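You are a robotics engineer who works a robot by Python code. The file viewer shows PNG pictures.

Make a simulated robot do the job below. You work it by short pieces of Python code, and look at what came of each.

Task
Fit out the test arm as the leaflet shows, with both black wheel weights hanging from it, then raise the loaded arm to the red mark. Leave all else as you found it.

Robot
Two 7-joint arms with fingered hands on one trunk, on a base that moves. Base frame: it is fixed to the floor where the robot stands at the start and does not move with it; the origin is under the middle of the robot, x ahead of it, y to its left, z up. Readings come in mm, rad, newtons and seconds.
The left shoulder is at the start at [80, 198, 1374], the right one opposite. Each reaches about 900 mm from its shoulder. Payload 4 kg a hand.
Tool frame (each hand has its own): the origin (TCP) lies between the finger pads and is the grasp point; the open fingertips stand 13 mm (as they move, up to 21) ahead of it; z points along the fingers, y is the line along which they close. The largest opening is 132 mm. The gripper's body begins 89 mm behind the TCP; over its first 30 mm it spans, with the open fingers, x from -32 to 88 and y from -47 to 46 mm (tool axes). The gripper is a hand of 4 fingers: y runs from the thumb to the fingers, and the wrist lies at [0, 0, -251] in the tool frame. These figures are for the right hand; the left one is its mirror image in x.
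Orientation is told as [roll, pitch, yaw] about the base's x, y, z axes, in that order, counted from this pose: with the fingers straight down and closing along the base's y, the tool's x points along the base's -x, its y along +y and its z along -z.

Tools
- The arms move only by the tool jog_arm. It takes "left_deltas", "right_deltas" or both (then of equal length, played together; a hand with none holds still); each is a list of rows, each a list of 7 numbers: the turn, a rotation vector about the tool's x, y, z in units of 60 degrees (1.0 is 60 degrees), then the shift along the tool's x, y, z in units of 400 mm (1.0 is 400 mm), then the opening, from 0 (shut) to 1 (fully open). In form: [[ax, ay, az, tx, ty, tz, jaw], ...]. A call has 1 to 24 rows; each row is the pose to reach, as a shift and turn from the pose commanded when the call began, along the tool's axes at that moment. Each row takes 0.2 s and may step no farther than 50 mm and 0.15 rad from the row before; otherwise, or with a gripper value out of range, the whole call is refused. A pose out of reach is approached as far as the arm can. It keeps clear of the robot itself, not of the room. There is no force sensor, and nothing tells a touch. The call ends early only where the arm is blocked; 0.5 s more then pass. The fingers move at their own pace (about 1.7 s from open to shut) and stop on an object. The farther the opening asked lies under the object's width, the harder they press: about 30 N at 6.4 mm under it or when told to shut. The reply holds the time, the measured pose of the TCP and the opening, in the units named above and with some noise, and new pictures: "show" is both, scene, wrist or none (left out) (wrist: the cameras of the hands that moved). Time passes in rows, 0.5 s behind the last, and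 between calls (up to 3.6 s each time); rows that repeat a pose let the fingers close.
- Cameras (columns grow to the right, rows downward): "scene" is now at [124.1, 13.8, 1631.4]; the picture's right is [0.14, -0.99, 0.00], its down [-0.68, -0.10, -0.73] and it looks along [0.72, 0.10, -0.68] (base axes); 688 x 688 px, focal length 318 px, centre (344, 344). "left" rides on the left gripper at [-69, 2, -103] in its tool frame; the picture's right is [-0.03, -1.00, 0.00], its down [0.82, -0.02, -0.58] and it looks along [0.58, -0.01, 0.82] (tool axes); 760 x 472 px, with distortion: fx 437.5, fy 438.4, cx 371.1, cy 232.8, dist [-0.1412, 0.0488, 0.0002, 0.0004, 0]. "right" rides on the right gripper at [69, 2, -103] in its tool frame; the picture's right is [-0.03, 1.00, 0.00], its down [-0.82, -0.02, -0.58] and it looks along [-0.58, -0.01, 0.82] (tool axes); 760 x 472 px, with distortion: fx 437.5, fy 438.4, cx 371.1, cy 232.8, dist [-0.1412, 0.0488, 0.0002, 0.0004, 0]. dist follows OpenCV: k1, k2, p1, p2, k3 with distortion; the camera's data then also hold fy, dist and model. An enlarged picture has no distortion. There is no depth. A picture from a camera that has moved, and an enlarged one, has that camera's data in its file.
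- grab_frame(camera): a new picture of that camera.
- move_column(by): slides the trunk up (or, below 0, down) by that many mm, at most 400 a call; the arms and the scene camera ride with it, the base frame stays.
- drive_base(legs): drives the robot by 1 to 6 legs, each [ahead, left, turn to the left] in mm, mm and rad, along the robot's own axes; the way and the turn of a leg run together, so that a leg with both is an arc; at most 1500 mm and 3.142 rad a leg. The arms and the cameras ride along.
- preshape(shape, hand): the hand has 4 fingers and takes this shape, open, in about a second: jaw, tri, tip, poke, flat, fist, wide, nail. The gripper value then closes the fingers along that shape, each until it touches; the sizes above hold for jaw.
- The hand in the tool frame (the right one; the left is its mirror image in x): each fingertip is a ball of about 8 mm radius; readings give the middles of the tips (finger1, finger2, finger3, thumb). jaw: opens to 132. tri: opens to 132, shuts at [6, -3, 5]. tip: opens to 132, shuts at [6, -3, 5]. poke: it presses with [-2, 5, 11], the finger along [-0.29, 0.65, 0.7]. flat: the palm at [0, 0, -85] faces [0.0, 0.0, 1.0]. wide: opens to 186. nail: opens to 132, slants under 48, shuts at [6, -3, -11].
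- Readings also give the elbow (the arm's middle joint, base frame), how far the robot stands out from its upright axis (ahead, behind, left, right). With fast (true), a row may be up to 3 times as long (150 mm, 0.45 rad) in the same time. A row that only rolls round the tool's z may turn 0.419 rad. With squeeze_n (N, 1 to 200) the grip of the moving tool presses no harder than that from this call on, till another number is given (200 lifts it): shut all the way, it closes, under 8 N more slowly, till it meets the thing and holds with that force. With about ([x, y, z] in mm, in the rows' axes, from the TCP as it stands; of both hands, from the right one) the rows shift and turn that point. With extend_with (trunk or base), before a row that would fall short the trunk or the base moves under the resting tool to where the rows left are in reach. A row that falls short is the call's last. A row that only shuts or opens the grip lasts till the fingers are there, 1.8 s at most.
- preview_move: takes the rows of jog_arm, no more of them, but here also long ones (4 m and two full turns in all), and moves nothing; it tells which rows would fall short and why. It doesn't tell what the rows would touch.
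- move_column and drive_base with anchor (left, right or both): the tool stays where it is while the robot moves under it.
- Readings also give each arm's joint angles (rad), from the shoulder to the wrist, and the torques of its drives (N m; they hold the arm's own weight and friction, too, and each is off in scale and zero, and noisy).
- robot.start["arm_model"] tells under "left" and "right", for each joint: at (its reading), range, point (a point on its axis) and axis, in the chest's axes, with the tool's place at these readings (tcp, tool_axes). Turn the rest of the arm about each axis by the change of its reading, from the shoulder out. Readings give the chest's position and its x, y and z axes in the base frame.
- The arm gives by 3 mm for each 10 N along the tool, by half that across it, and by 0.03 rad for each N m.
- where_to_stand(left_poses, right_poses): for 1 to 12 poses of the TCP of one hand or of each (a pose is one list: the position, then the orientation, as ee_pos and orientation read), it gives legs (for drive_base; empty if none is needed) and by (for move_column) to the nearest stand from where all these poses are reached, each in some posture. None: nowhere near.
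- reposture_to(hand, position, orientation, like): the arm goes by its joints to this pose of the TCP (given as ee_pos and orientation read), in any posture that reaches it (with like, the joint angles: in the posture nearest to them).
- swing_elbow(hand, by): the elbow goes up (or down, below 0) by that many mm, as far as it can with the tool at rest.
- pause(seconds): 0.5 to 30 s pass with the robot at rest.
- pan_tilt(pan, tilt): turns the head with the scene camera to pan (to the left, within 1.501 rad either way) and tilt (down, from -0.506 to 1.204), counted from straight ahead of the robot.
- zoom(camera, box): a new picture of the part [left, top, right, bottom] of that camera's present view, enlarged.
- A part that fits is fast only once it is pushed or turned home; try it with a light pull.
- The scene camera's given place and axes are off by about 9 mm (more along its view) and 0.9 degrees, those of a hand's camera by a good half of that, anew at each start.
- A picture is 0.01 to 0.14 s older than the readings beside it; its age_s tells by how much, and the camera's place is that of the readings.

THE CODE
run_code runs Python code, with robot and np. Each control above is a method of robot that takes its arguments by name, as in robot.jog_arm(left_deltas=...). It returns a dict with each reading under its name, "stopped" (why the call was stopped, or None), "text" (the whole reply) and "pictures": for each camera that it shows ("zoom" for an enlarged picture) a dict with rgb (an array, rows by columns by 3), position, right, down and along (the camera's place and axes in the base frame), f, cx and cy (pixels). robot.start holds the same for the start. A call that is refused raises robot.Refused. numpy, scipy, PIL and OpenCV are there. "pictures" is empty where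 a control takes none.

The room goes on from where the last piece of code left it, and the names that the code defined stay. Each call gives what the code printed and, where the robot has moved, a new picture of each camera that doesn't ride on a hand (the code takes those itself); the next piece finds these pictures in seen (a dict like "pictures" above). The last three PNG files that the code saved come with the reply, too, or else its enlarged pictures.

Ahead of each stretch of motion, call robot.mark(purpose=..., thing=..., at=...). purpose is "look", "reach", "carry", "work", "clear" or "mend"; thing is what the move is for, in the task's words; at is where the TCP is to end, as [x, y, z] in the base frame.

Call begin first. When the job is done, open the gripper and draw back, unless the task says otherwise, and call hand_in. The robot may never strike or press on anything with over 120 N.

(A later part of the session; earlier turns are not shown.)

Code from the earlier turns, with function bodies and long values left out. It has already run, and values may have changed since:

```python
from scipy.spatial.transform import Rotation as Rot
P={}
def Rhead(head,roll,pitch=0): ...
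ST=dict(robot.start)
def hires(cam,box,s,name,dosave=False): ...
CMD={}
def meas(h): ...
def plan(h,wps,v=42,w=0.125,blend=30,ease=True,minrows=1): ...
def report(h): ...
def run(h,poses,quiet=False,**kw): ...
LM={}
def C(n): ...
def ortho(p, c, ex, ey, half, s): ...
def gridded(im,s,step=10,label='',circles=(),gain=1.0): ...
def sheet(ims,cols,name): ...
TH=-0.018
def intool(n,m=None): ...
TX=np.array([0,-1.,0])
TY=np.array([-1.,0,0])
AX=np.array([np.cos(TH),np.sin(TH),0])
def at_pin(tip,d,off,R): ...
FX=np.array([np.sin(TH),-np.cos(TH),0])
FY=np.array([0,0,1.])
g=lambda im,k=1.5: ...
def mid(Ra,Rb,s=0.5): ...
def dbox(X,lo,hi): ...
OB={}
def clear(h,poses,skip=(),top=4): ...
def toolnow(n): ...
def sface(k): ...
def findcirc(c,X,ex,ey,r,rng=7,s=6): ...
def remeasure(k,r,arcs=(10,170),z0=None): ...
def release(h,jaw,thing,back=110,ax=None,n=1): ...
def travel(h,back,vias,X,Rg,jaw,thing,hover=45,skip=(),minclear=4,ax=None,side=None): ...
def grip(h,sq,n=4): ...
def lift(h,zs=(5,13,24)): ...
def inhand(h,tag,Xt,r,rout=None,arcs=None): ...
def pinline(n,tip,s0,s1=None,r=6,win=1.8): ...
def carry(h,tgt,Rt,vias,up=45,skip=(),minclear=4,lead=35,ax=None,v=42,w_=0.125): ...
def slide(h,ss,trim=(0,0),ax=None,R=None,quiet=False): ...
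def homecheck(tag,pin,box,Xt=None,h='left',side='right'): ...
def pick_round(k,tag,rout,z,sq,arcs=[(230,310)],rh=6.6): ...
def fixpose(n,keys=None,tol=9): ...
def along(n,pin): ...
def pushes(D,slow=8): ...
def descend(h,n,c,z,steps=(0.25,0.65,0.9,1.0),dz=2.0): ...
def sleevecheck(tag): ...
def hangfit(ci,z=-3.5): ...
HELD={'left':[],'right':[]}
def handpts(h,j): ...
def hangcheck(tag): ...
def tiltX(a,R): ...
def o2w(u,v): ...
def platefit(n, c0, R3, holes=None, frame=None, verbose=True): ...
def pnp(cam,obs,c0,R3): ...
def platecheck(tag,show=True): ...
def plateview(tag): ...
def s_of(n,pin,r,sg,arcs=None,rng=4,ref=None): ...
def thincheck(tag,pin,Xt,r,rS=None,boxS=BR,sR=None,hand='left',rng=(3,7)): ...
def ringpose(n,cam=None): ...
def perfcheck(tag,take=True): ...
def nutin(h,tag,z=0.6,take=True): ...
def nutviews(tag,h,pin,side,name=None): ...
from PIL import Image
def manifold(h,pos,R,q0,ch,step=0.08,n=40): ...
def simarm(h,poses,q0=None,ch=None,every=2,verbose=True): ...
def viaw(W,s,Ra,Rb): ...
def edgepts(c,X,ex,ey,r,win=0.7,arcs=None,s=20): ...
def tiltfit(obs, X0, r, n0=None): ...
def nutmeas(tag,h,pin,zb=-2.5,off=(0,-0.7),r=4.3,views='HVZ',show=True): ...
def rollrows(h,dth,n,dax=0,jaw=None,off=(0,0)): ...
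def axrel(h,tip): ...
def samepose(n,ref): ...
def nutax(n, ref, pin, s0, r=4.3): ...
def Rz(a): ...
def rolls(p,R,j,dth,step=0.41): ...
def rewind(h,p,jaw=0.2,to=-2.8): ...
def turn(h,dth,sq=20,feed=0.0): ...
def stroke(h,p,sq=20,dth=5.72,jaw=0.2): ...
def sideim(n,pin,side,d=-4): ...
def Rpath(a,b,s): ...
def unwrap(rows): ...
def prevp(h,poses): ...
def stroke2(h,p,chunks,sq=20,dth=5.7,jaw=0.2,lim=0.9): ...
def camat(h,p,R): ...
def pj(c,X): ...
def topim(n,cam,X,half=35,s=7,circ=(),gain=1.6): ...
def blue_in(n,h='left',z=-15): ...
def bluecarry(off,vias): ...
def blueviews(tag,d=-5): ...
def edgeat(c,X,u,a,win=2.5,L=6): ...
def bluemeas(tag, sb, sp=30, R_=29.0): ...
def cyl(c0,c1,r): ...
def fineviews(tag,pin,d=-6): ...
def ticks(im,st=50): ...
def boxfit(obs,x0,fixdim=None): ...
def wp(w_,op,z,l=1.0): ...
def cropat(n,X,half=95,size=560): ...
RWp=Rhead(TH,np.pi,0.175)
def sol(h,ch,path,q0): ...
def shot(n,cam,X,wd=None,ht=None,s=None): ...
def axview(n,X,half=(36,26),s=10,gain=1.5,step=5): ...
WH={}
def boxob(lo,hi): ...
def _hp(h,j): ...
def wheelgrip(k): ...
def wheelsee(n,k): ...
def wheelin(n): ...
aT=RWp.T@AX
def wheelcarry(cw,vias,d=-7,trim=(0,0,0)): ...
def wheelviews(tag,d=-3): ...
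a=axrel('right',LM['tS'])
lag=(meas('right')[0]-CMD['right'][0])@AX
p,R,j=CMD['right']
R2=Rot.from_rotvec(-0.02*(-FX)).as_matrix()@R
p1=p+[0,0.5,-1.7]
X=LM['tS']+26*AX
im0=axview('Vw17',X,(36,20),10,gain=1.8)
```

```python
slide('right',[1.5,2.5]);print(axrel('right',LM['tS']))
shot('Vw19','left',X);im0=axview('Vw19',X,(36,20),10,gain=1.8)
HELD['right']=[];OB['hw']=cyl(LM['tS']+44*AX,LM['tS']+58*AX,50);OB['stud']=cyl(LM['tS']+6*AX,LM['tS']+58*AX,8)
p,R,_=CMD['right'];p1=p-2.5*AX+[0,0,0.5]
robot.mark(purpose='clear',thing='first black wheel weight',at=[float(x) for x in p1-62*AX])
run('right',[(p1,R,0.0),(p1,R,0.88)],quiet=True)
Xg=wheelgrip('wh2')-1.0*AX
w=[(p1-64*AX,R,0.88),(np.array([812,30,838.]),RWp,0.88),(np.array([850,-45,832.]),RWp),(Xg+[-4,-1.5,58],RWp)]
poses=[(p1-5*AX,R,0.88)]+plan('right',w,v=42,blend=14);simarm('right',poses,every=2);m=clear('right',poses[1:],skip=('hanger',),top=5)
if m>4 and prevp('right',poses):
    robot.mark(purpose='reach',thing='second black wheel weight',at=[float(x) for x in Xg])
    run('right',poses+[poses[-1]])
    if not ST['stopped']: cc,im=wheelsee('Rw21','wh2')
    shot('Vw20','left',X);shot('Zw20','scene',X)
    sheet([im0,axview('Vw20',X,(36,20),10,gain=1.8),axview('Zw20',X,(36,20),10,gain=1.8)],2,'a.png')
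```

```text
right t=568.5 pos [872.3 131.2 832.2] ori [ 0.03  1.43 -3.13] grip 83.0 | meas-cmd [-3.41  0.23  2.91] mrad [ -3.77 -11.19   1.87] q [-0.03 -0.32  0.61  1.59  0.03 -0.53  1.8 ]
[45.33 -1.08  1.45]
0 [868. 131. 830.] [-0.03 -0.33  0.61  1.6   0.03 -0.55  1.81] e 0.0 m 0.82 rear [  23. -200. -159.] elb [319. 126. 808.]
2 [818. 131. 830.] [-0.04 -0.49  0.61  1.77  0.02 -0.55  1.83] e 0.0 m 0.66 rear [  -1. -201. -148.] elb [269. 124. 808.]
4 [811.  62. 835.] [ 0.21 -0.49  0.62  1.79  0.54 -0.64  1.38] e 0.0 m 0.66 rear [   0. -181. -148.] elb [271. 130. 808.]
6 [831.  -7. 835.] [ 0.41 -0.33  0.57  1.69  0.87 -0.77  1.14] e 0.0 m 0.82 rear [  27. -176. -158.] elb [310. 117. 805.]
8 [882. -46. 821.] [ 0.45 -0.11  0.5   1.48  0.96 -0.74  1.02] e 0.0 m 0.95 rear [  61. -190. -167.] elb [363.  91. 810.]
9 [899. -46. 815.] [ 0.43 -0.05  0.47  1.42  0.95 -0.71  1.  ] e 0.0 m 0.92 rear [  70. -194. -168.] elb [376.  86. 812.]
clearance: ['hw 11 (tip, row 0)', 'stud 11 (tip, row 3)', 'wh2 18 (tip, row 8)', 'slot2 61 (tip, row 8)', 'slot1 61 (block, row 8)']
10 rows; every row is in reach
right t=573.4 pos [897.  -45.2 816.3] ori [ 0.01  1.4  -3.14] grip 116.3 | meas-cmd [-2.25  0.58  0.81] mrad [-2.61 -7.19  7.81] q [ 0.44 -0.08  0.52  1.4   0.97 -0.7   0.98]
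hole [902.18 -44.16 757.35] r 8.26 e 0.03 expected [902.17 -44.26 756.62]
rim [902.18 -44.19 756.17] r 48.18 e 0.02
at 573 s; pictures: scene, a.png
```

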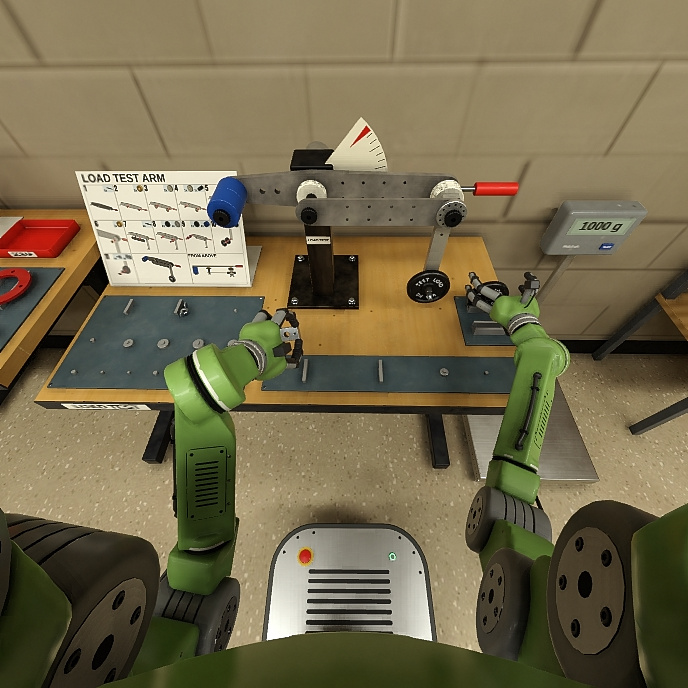

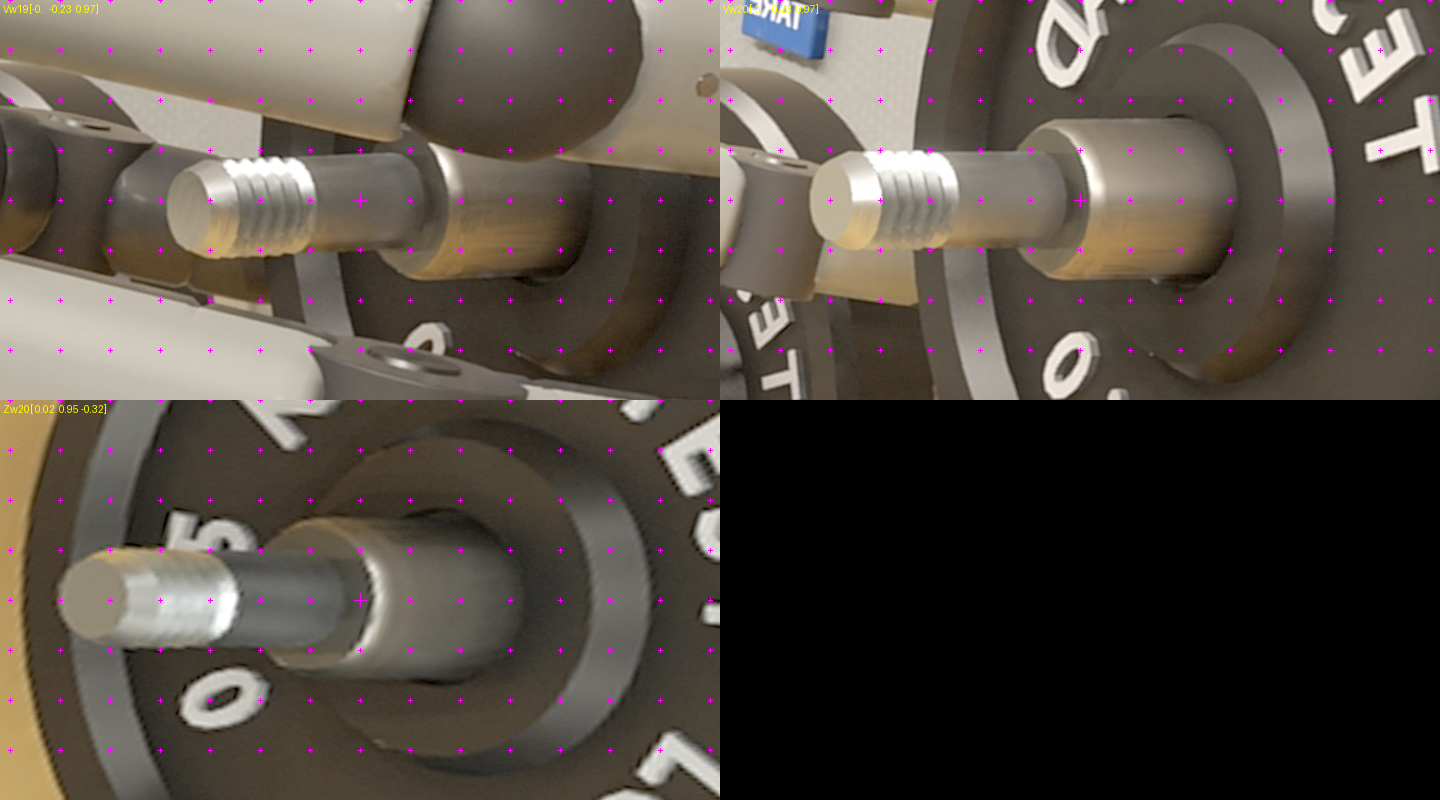

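```python
p0,R,j=CMD['right'];pg=Xg+[1.4,-1.2,-0.4]
run('right',[(np.r_[p0[:2]+(pg[:2]-p0[:2])*min(1,s*2),p0[2]+(pg[2]-p0[2])*s],R,j) for s in(0.2,0.55,0.85,1.0)])
t,Rm=meas('right');tp=np.array([t+Rm@np.array(f) for f in ST['right_fingertips']])-WH['wh2']-7*AX;rel=tp@np.stack([AX,-FX,FY],1);print(rel);e=rel.mean(0)-[-0.7,0,0]
assert np.abs(e).max()<4
p=CMD['right'][0]-0.7*np.array([e[0] if abs(e[0])>0.8 else 0,e[1] if abs(e[1])>1 else 0,0])
run('right',[(p,R,j),(p,R,0.0),(p,R,0.0)],squeeze_n=36);print(ST['right_fingertips'])
robot.mark(purpose='carry',thing='second black wheel weight',at=[float(x) for x in LM['tS']+26*AX])
lift('right',(4,12,26,44));report('right')
cw,im=wheelin('Gw23');sheet([g(np.array(Image.fromarray(P['Gw23']['rgb']).resize((893,600))),1.5),im],2,'a.png')
```

```text
right t=574.5 pos [904.6 -45.  758.3] ori [ 0.01  1.4  -3.14] grip 116.3 | meas-cmd [-0.05  0.48  1.21] mrad [-2.61 -8.19  7.81] q [ 0.43 -0.    0.36  1.31  1.14 -0.58  0.71]
[[  4.68 -66.99  18.13]
 [ -2.48 -66.73 -16.57]
 [ -3.18  64.97 -16.75]
 [  2.46  65.9   18.6 ]]
right t=576.6 pos [904.2 -44.9 757.7] ori [ 0.01  1.4  -3.14] grip 87.4 | meas-cmd [0.3  0.58 0.61] mrad [-2.61 -7.19  7.81] q [ 0.43 -0.    0.37  1.31  1.14 -0.58  0.71]
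[[18.1, 49.1, 5.1], [-18.1, 51.2, 6.4], [-16.9, -51.6, 5.3], [18.8, -50.6, 5.5]]
right t=577.9 pos [904.1 -45.4 802.9] ori [ 0.02  1.4  -3.14] grip 84.0 | meas-cmd [0.2  0.08 1.81] mrad [-2.96 -2.18  0.85] q [ 0.43 -0.06  0.49  1.36  0.99 -0.67  0.93]
hole [-0.35 -0.77 -3.55] r 8.16
rim [ 1.29 -0.8  -3.84] r 47.44 e 0.02
at 578 s; pictures: scene, a.png
```

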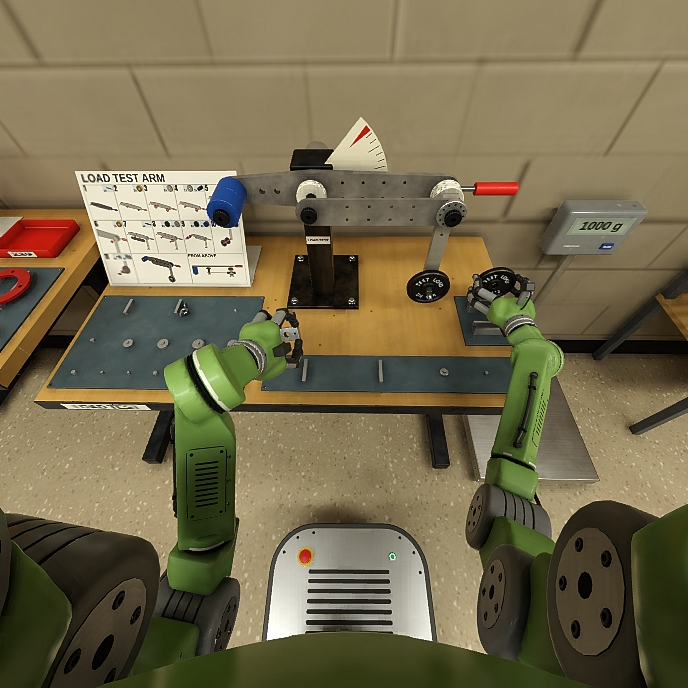

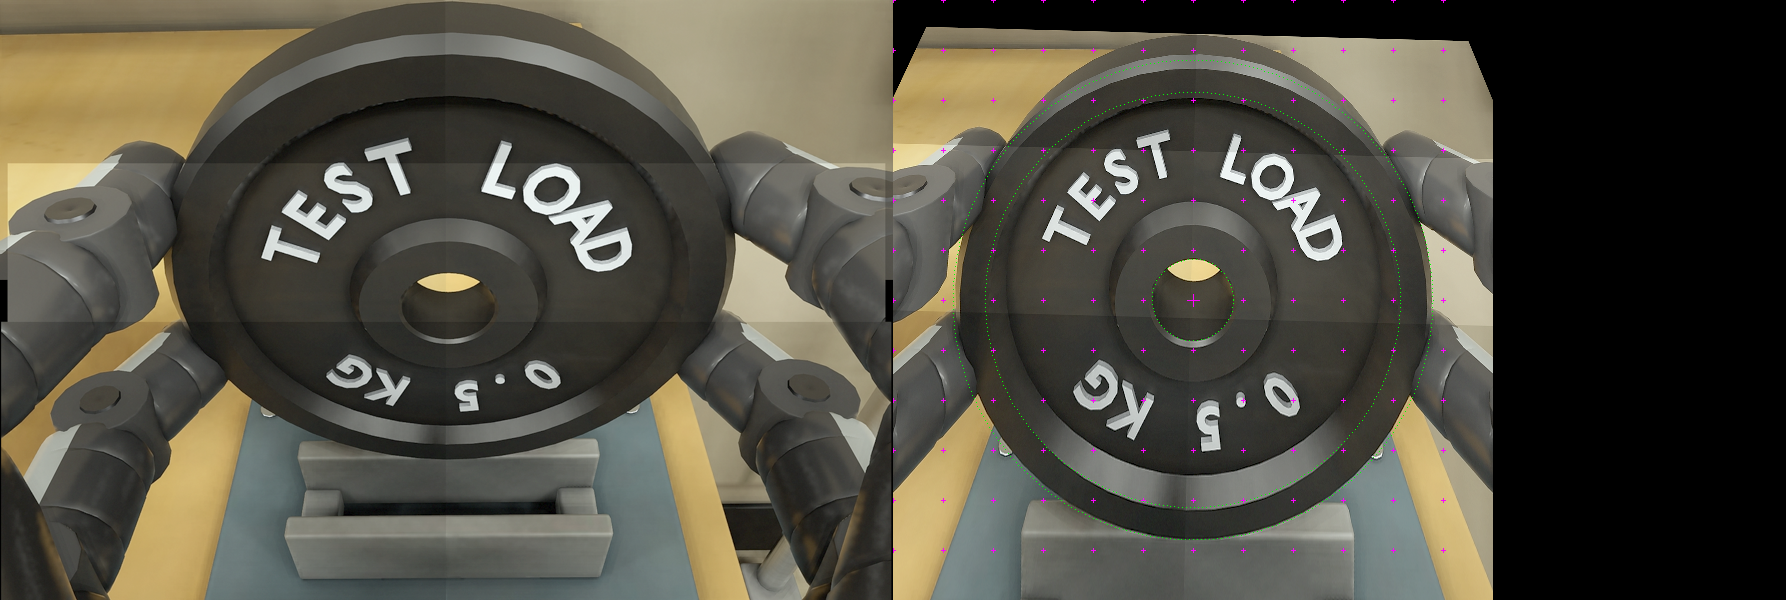

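```python
OB.pop('wh2');OB['hw']=cyl(LM['tS']+36*AX,LM['tS']+50*AX,50);OB['stud']=cyl(LM['tS'],LM['tS']+50*AX,8)
HELD['right']=[(list(np.array([0,0,5.2])+43*(np.cos(a)*(RWp.T@FX)+np.sin(a)*(RWp.T@FY))),7.5) for a in np.arange(0,6.28,0.3)]+[([0,0,5.2],7)]
cw=np.array([-1.3,-0.8,-1.0]);RWq=Rhead(TH,np.pi,0.165)
tgt=at_pin(LM['tS']+[0,0,-0.6],-6,cw+14*aT,RWq)+[0,-1.0,-1.0]
w=[(np.array([850,-35,822.]),RWp),(np.array([806,25,829.]),RWq),(tgt-4*AX+[0,-25,0],RWq),(tgt,RWq)]
poses=plan('right',w,v=38,blend=25);simarm('right',poses,every=2);m=clear('right',poses)
if m>3 and prevp('right',poses): run('right',poses+[poses[-1]]);print(axrel('right',LM['tS']),ST['right_joint torques'])
wheelviews('w24')
```

```text
0 [888. -42. 807.] [ 0.44 -0.11  0.51  1.41  0.98 -0.69  0.96] e 0.0 m 0.97 rear [  61. -190. -167.] elb [365.  91. 812.]
2 [833. -12. 825.] [ 0.42 -0.34  0.59  1.63  0.91 -0.73  1.07] e 0.0 m 0.81 rear [  27. -175. -158.] elb [311. 116. 807.]
4 [806.  47. 829.] [ 0.27 -0.51  0.63  1.76  0.65 -0.63  1.26] e 0.0 m 0.64 rear [  -1. -176. -146.] elb [267. 131. 810.]
6 [806. 115. 830.] [ 0.02 -0.57  0.68  1.76  0.14 -0.54  1.71] e 0.0 m 0.58 rear [ -13. -196. -141.] elb [256. 125. 815.]
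7 [808. 132. 830.] [-0.04 -0.55  0.67  1.76  0.01 -0.55  1.84] e 0.0 m 0.60 rear [ -10. -202. -143.] elb [259. 123. 813.]
clearance: ['stud 6 (tip, row 7)', 'hanger 6 (tip, row 7)', 'slot2 23 (held, row 0)', 'slot1 37 (held, row 1)']
8 rows; every row is in reach
right t=580.2 pos [807.7 131.2 831.7] ori [ 0.01  1.41 -3.14] grip 83.7 | meas-cmd [-0.49 -0.43  1.57] mrad [-2.14 -5.19  8.76] q [-0.04 -0.58  0.72  1.75  0.04 -0.55  1.8 ]
[-19.26  -2.24   0.95] [-1.14, 9.15, 16.57, 12.67, 0.05, 2.33, 0.07]
at 580 s; pictures: scene, a.png
```

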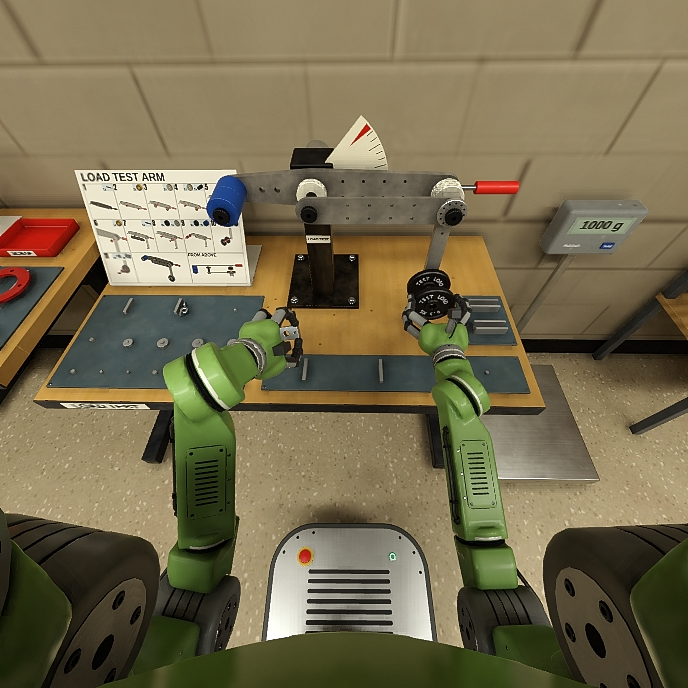

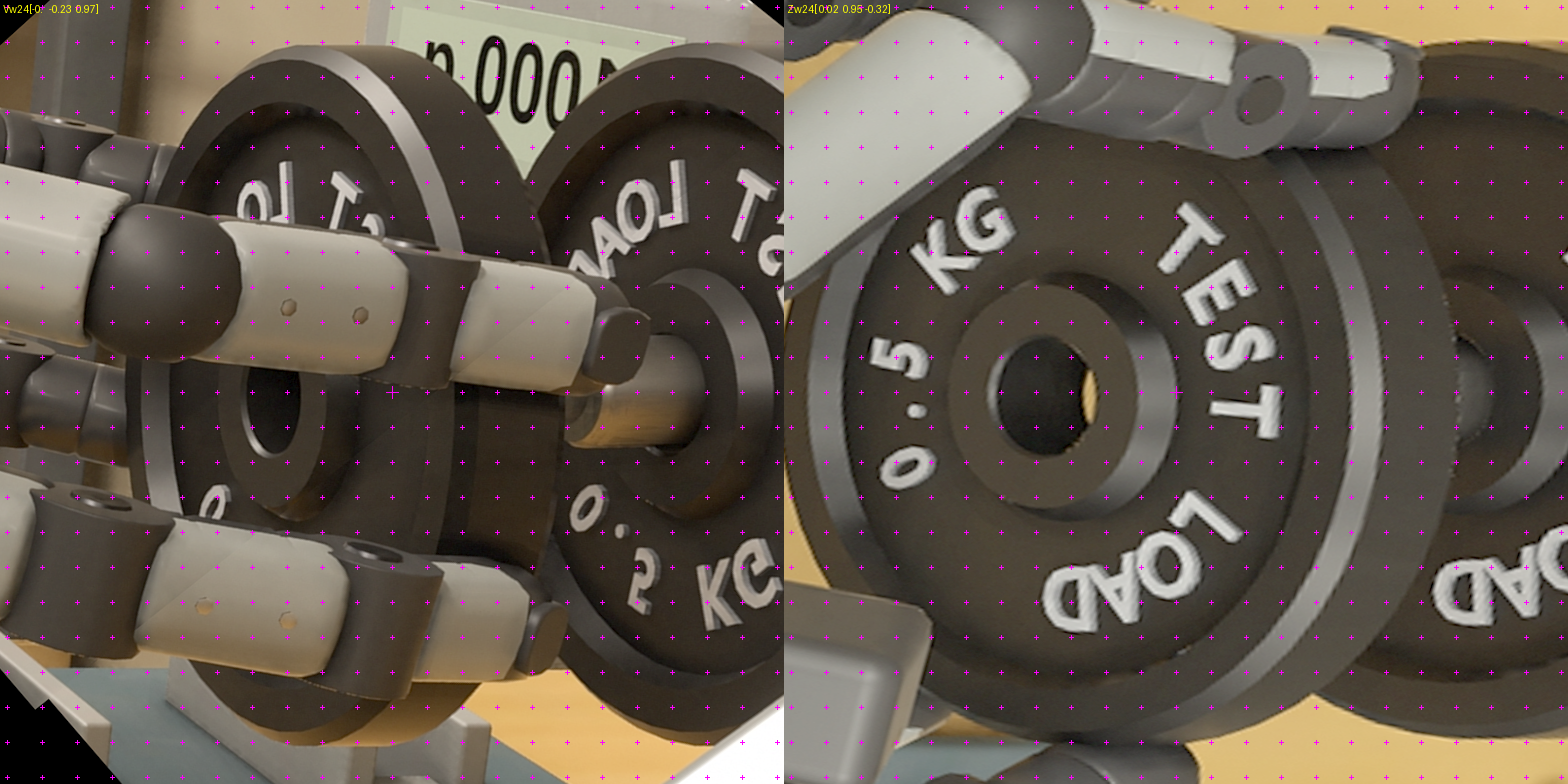

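```python
slide('right',[2,8,17,23,24.5],trim=(0.9,0.7));print(axrel('right',LM['tS']),ST['right_joint torques']);wheelviews('w25',d=14)
```

```text
right t=581.7 pos [830.4 132.  832. ] ori [ 0.02  1.41 -3.13] grip 83.7 | meas-cmd [-2.29 -0.09  1.17] mrad [-2.62 -4.19  8.8 ] q [-0.03 -0.5   0.72  1.67  0.05 -0.55  1.8 ]
[ 3.42 -1.03  1.25] [-2.07, 10.07, 16.96, 12.99, -0.07, 2.24, 0.14]
at 582 s; pictures: scene, a.png
```

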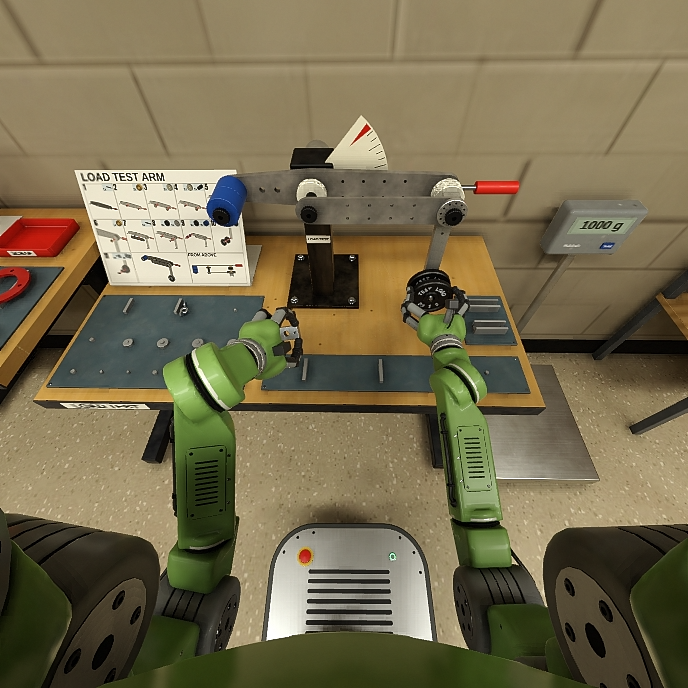

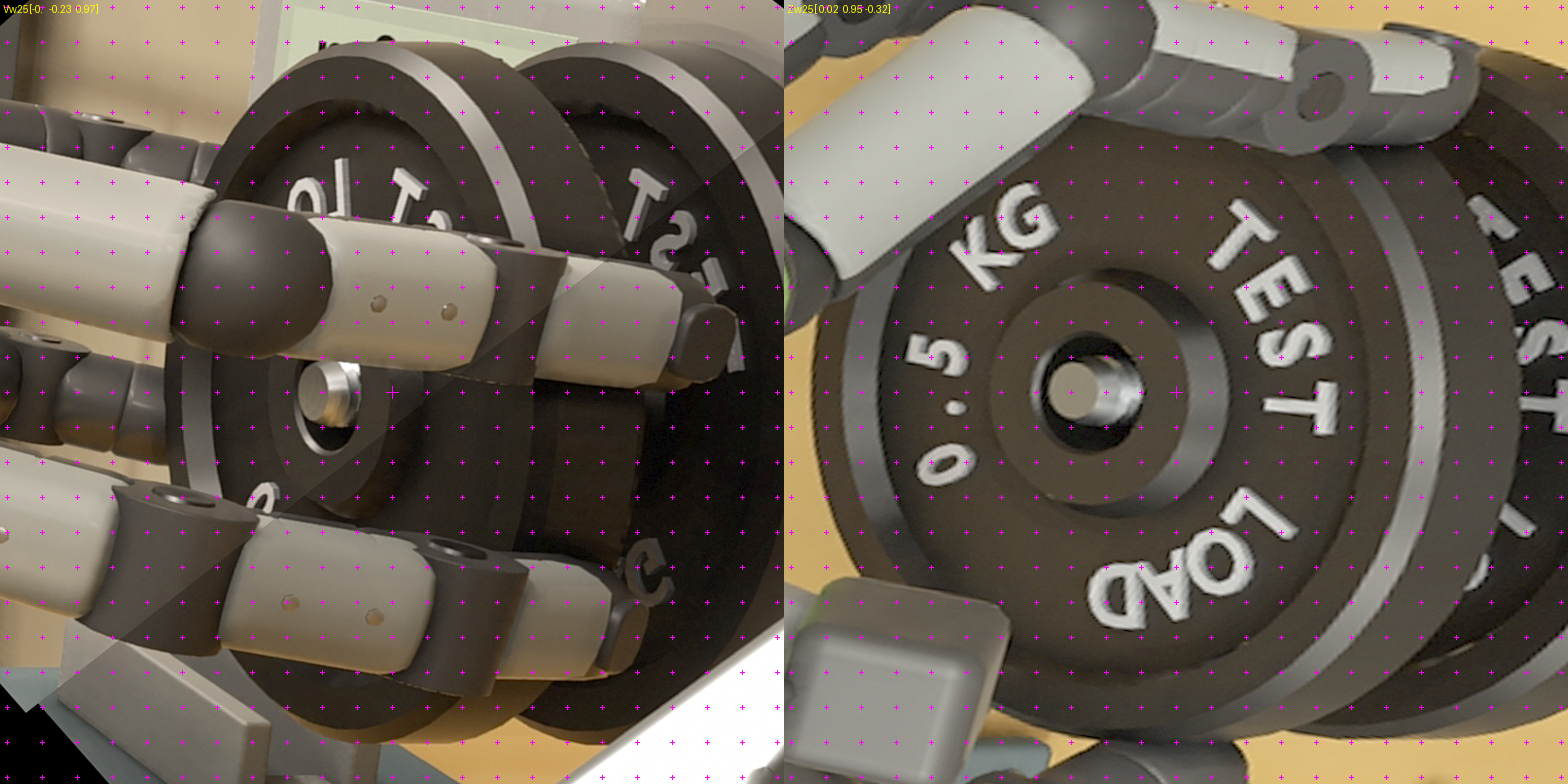

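```python
slide('right',[2,5,9,14,18,21.5],trim=(0.2,0.0));print(axrel('right',LM['tS']),ST['right_joint torques']);wheelviews('w26',d=24)
```

```text
right t=583.4 pos [853.1 131.8 832.3] ori [ 0.02  1.41 -3.13] grip 83.6 | meas-cmd [-1.08 -0.1   1.47] mrad [-3.1  -5.19  6.84] q [-0.03 -0.43  0.72  1.61  0.05 -0.56  1.79]
[26.12 -0.82  1.55] [-1.73, 11.95, 17.75, 13.25, -0.03, 2.33, 0.15]
at 583 s; pictures: scene, a.png
```

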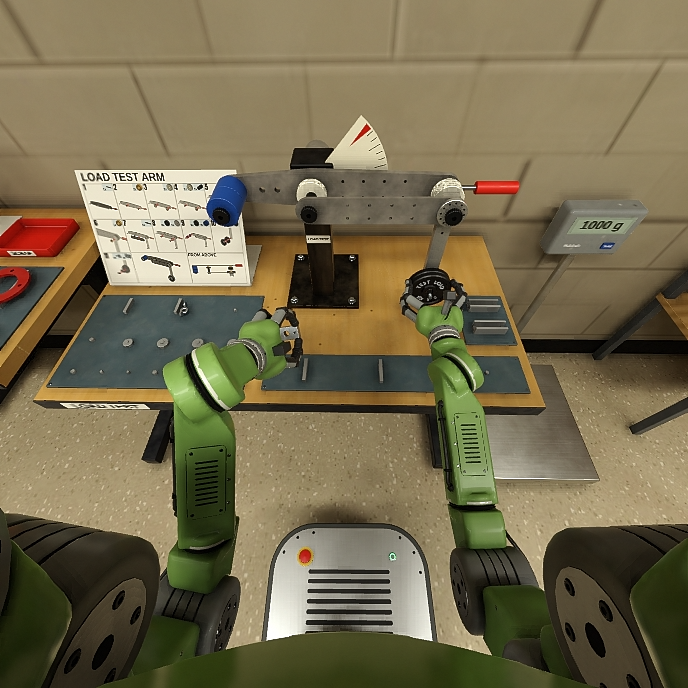

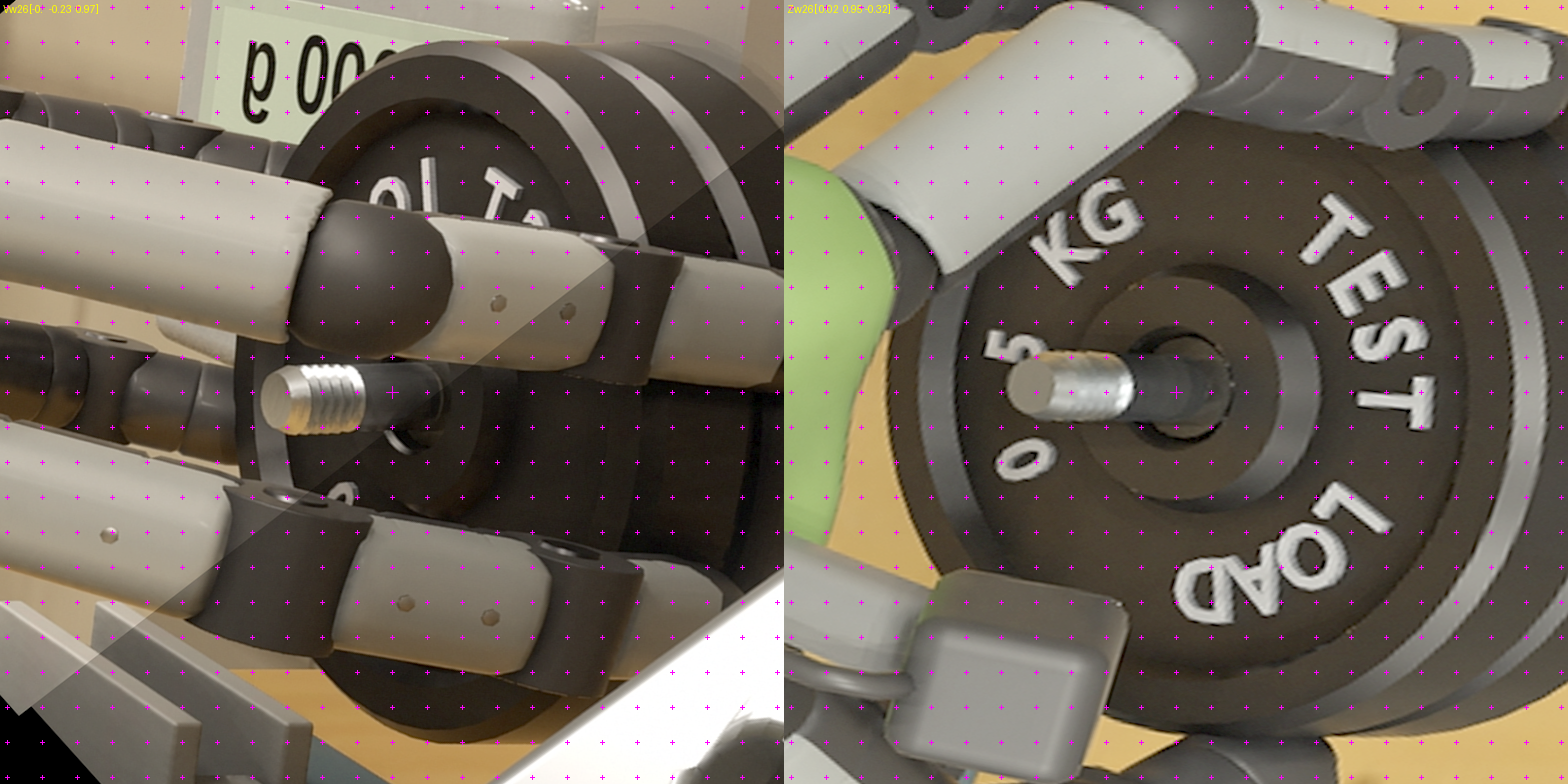

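```python
p,R,j=CMD['right'];R2=Rot.from_rotvec(-0.025*(-FX)).as_matrix()@R
run('right',[(p+1.5*AX+[0,0,-0.8],mid(R,R2,0.6),j),(p+4*AX+[0,0,-1.1],R2,j),(p+6.5*AX+[0,0,-1.1],R2,j),(p+8.5*AX+[0,0,-1.1],R2,j),(p+8.5*AX+[0,0,-1.1],R2,j)])
print(axrel('right',LM['tS']),ST['right_joint torques']);wheelviews('w27',d=34)
```

```text
right t=584.9 pos [858.9 132.6 831.8] ori [ 0.03  1.44 -3.12] grip 83.6 | meas-cmd [-3.78  0.85  2.07] mrad [-4.08 -7.2   5.87] q [-0.03 -0.41  0.69  1.58  0.03 -0.5   1.79]
[31.9   0.08  1.05] [-1.61, 15.51, 19.24, 12.74, -0.04, 2.57, 0.15]
at 585 s; pictures: scene, a.png
```

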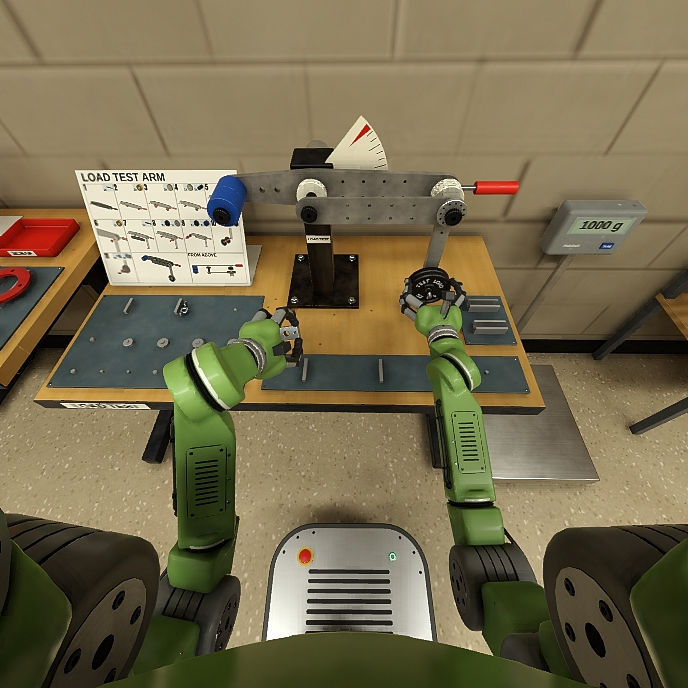

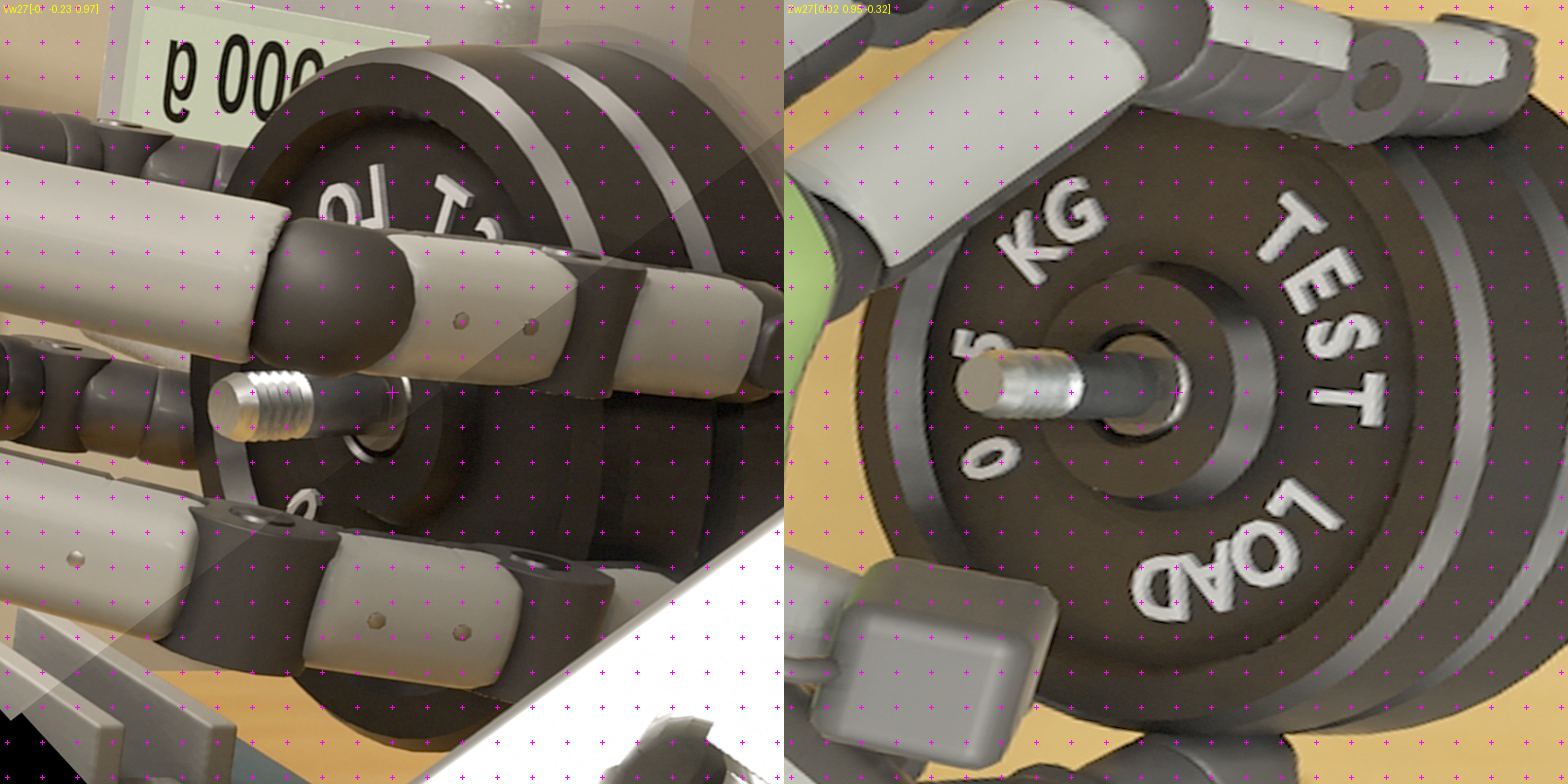

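```python
HELD['right']=[];OB['hw']=cyl(LM['tS']+22*AX,LM['tS']+58*AX,50)
p,R,_=CMD['right'];p1=p-4.5*AX+[0,0.3,0.8]
pv=np.array([785,-85,838.]);Rv=Rhead(0.72,np.pi,0.03)
robot.mark(purpose='clear',thing='second black wheel weight',at=[float(x) for x in pv])
run('right',[(p1,R,0.0),(p1,R,0.88)],quiet=True)
w=[(p1-52*AX,R,0.88),(np.array([796,25,838.]),mid(R,Rv,0.3),0.88),(pv,Rv)]
poses=[(p1-5*AX,R,0.88)]+plan('right',w,v=42,blend=12);simarm('right',poses,every=2);m=clear('right',poses[1:],skip=('hanger',),top=5)
c=camat('right',pv,Rv);print(pj(c,LM['tS']),pj(c,LM['tS']-40*AX),c['position'])
if m>4 and prevp('right',poses):
    run('right',poses+[poses[-1]])
    X=LM['tS']+12*AX
    shot('Vw30','left',X);shot('Zw30','scene',X);shot('Uw30','right',X)
    sheet([axview(n,X,(26,20),12,gain=1.8) for n in('Vw30','Zw30','Uw30')],3,'a.png')
```

```text
0 [853. 132. 831.] [-0.03 -0.41  0.68  1.6   0.01 -0.51  1.82] e 0.0 m 0.74 rear [  10. -200. -154.] elb [302. 126. 811.]
2 [805. 119. 831.] [ 0.03 -0.57  0.68  1.75  0.23 -0.5   1.59] e 0.0 m 0.58 rear [ -13. -195. -141.] elb [253. 127. 812.]
4 [797.  37. 837.] [ 0.47 -0.44  0.61  1.72  1.28 -0.9   0.84] e 0.0 m 0.71 rear [  14. -166. -152.] elb [283. 130. 805.]
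6 [791. -20. 838.] [ 0.74 -0.17  0.53  1.49  1.78 -1.42  0.75] e 0.0 m 0.98 rear [  57. -179. -165.] elb [338.  82. 807.]
8 [786. -72. 838.] [ 0.87  0.17  0.43  1.13  2.12 -1.86  0.76] e 0.0 m 0.75 rear [  96. -220. -165.] elb [390.   8. 834.]
9 [785. -85. 838.] [ 0.89  0.27  0.4   1.02  2.19 -1.97  0.76] e 0.0 m 0.67 rear [ 106. -233. -161.] elb [402. -12. 846.]
clearance: ['hw 10 (tip, row 0)', 'stud 22 (tip, row 2)', 'slot1 76 (tip, row 2)', 'table 83 (block, row 7)', 'slot2 104 (tip, row 6)']
[150.57  70.93] [82.24 88.2 ] [ 710.47 -153.02  910.06]
10 rows; every row is in reach
right t=589.2 pos [782.8 -84.9 838.2] ori [ 0.05  1.54 -2.37] grip 117.7 | meas-cmd [-2.2  0.1  0.2] mrad [ 0.4  -2.64  2.61] q [ 0.89  0.26  0.4   1.03  2.2  -1.98  0.77]
at 589 s; pictures: scene, a.png
```

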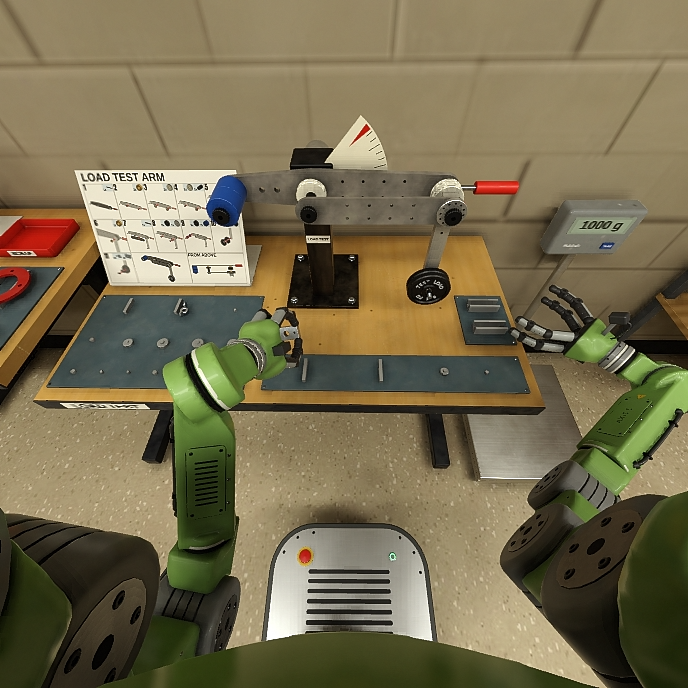

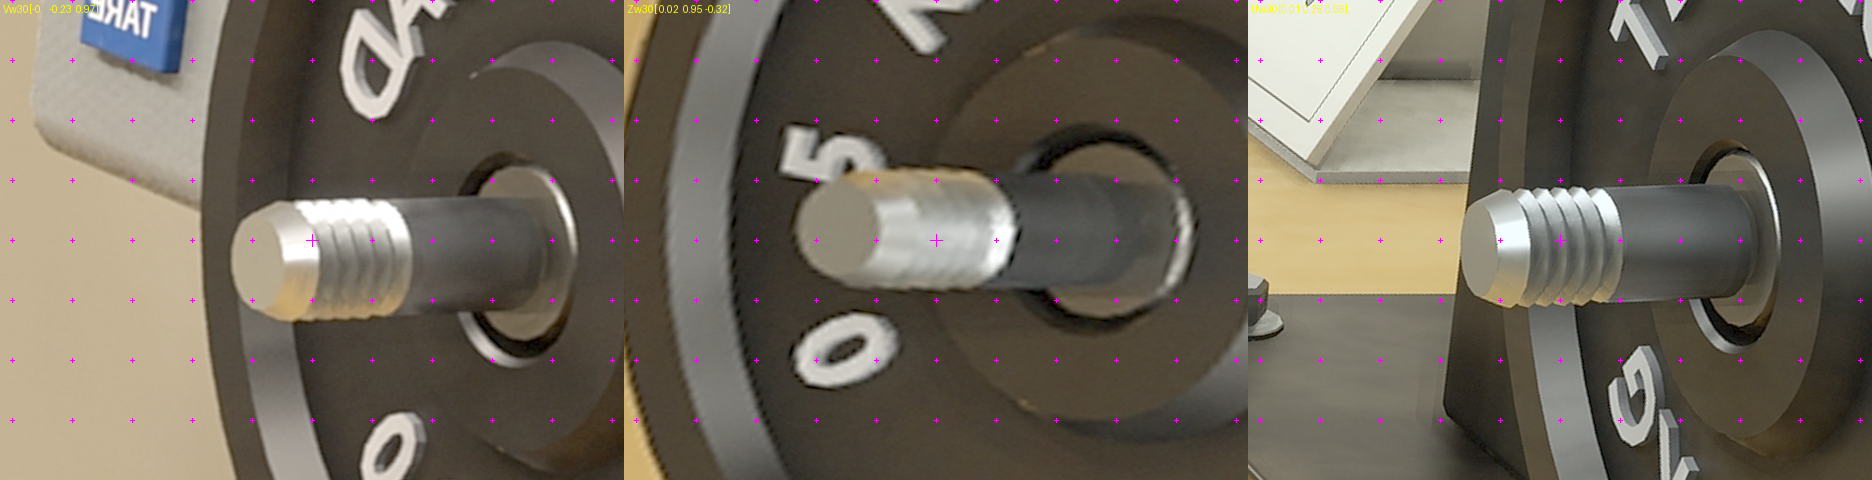

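```python
LM['tS2']=LM['tS']+5.7*AX+[0,0.7,-1.2];PS=0.033;AS=Rot.from_rotvec(-PS*(-FX)).as_matrix()@AX;print(AS)
OB['stud']=cyl(LM['tS2'],LM['tS2']+50*AS,5);OB['hw']=cyl(LM['tS2']+22*AS,LM['tS2']+50*AS,50)
RS=Rhead(TH,-np.pi/2,-PS);offW=np.array([-1.6,-0.4,13.1])
tgt=LM['tS2']-7*AS-RS@offW+[0,1.5,0];p0,R0c,_=CMD['left']
w=[(np.array([760,290,850.]),mid(R0c,RS,0.65)),(tgt-20*AS+[0,12,0],RS),(tgt,RS)]
poses=plan('left',w,v=42,w=0.125,blend=25);simarm('left',poses,every=3);m=clear('left',poses,skip=('hanger',))
robot.mark(purpose='carry',thing='rectangular washer',at=[float(x) for x in LM['tS2']+10*AS])
def studviews(tag,d=0,half=(30,24),s=13,h='left'):
    X=LM['tS2']+d*AS;shot('U'+tag,'right',X,126,100);shot('Z'+tag,'scene',X)
    sheet([axview(n+tag,X,half,s,gain=1.5,step=2) for n in'UZ'],2,'a.png')
if m>-1 and prevp('left',poses):
    run('left',poses+[poses[-1]]);print(axrel('left',LM['tS2']));studviews('x1',d=-4)
    hires('left',[253,110,507,300],3,'Lx1');Image.fromarray(gridded(ortho(intool('Lx1'),[0,0,1.1],TX,TY,30,10),10,step=5)).save('b.png')
```

```text
[ 1.   -0.02  0.03]
0 [700. 422. 877.] [-0.25 -0.63  0.89  2.12  2.59  1.73 -0.23] e 0.0 m 0.27 rear [ -18.  221. -135.] elb [272. 526. 827.]
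3 [745. 323. 857.] [-0.68 -0.41  0.6   1.94  2.15  1.23  0.35] e 0.0 m 0.62 rear [  26.  239. -154.] elb [293. 520. 804.]
6 [777. 216. 839.] [-0.9  -0.07  0.39  1.57  1.64  1.1   0.84] e 0.0 m 0.84 rear [  71.  206. -167.] elb [339. 462. 800.]
9 [813. 134. 828.] [-0.96  0.29  0.22  1.17  1.31  1.1   1.17] e 0.0 m 0.67 rear [ 105.  158. -161.] elb [384. 390. 825.]
clearance: ['stud 0 (held, row 9)', 'hw 22 (held, row 9)', 'table 69 (palm, row 9)', 'slot1 129 (dip, row 9)']
10 rows; every row is in reach
left t=592.6 pos [813.6 133.  827.5] ori [-1.6  -0.    1.55] grip 26.8 | meas-cmd [ 1.   -0.95 -0.99] mrad [ 2.06  2.76 -3.79] q [-0.95  0.28  0.23  1.17  1.32  1.09  1.16]
[-19.08  -1.03  -2.05]
at 593 s; pictures: scene, a.png, b.png
```

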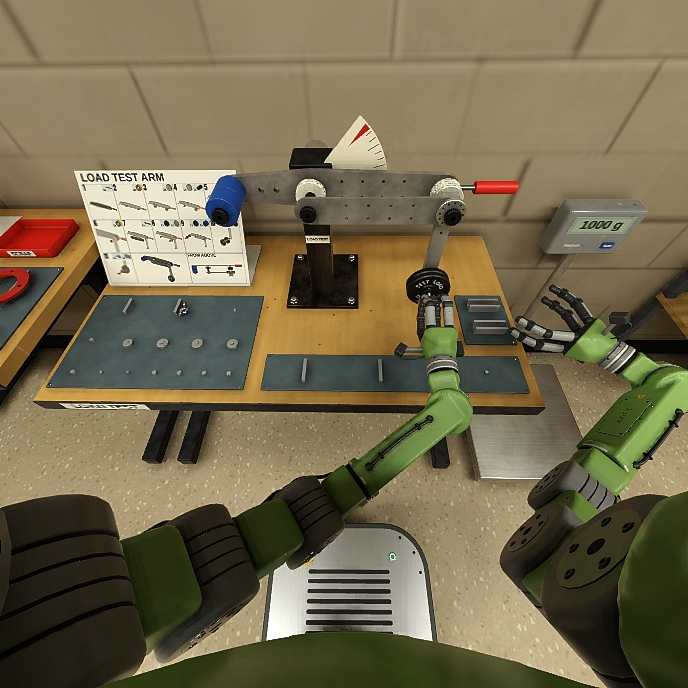

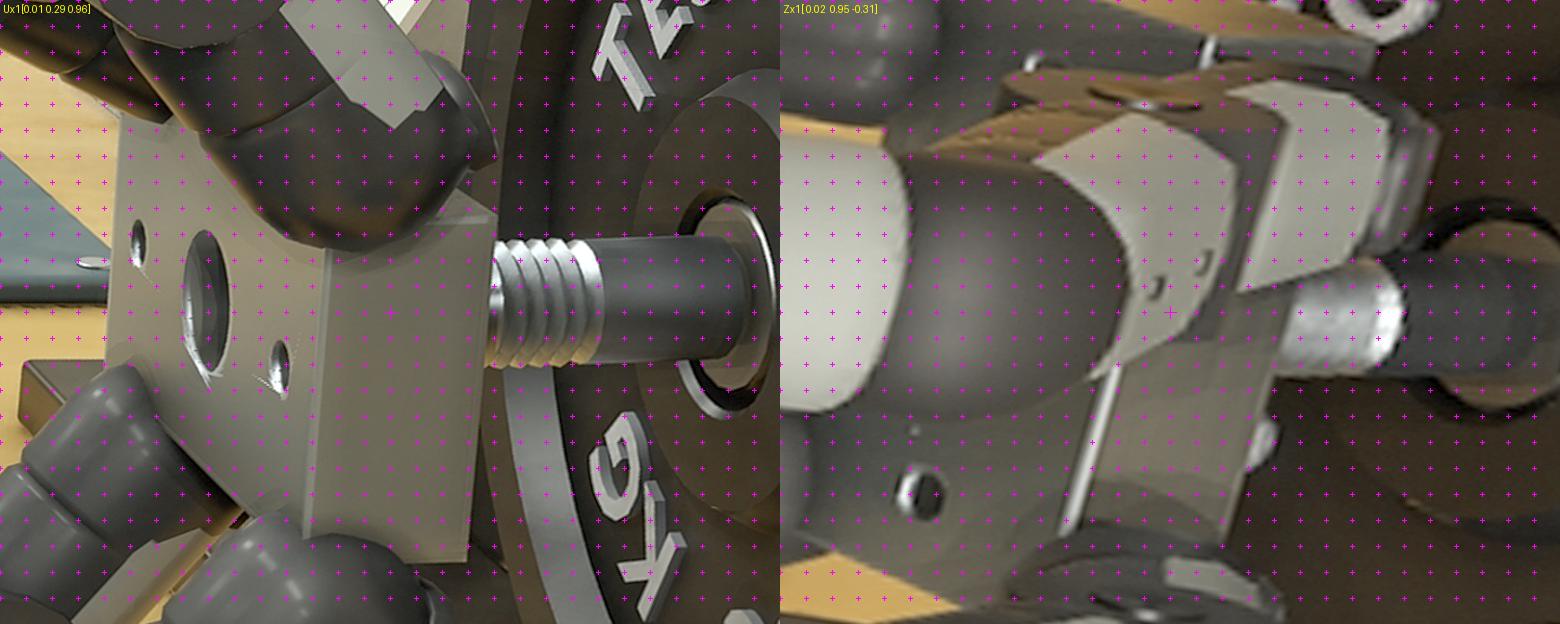

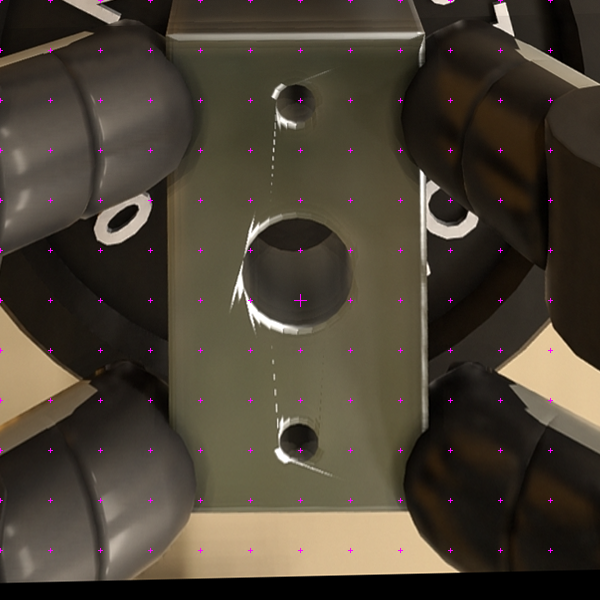

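```python
slide('left',[1.5,4],trim=(-2.2,0.1),ax=AS);print(axrel('left',LM['tS2']));studviews('x2',d=-2)
```

```text
left t=593.5 pos [816.4 131.3 829.6] ori [-1.6  -0.    1.55] grip 26.8 | meas-cmd [-0.19 -0.38  0.88] mrad [ 2.06  2.76 -3.79] q [-0.95  0.29  0.23  1.16  1.32  1.09  1.17]
[-16.25  -2.68   0.05]
at 593 s; pictures: scene, a.png
```

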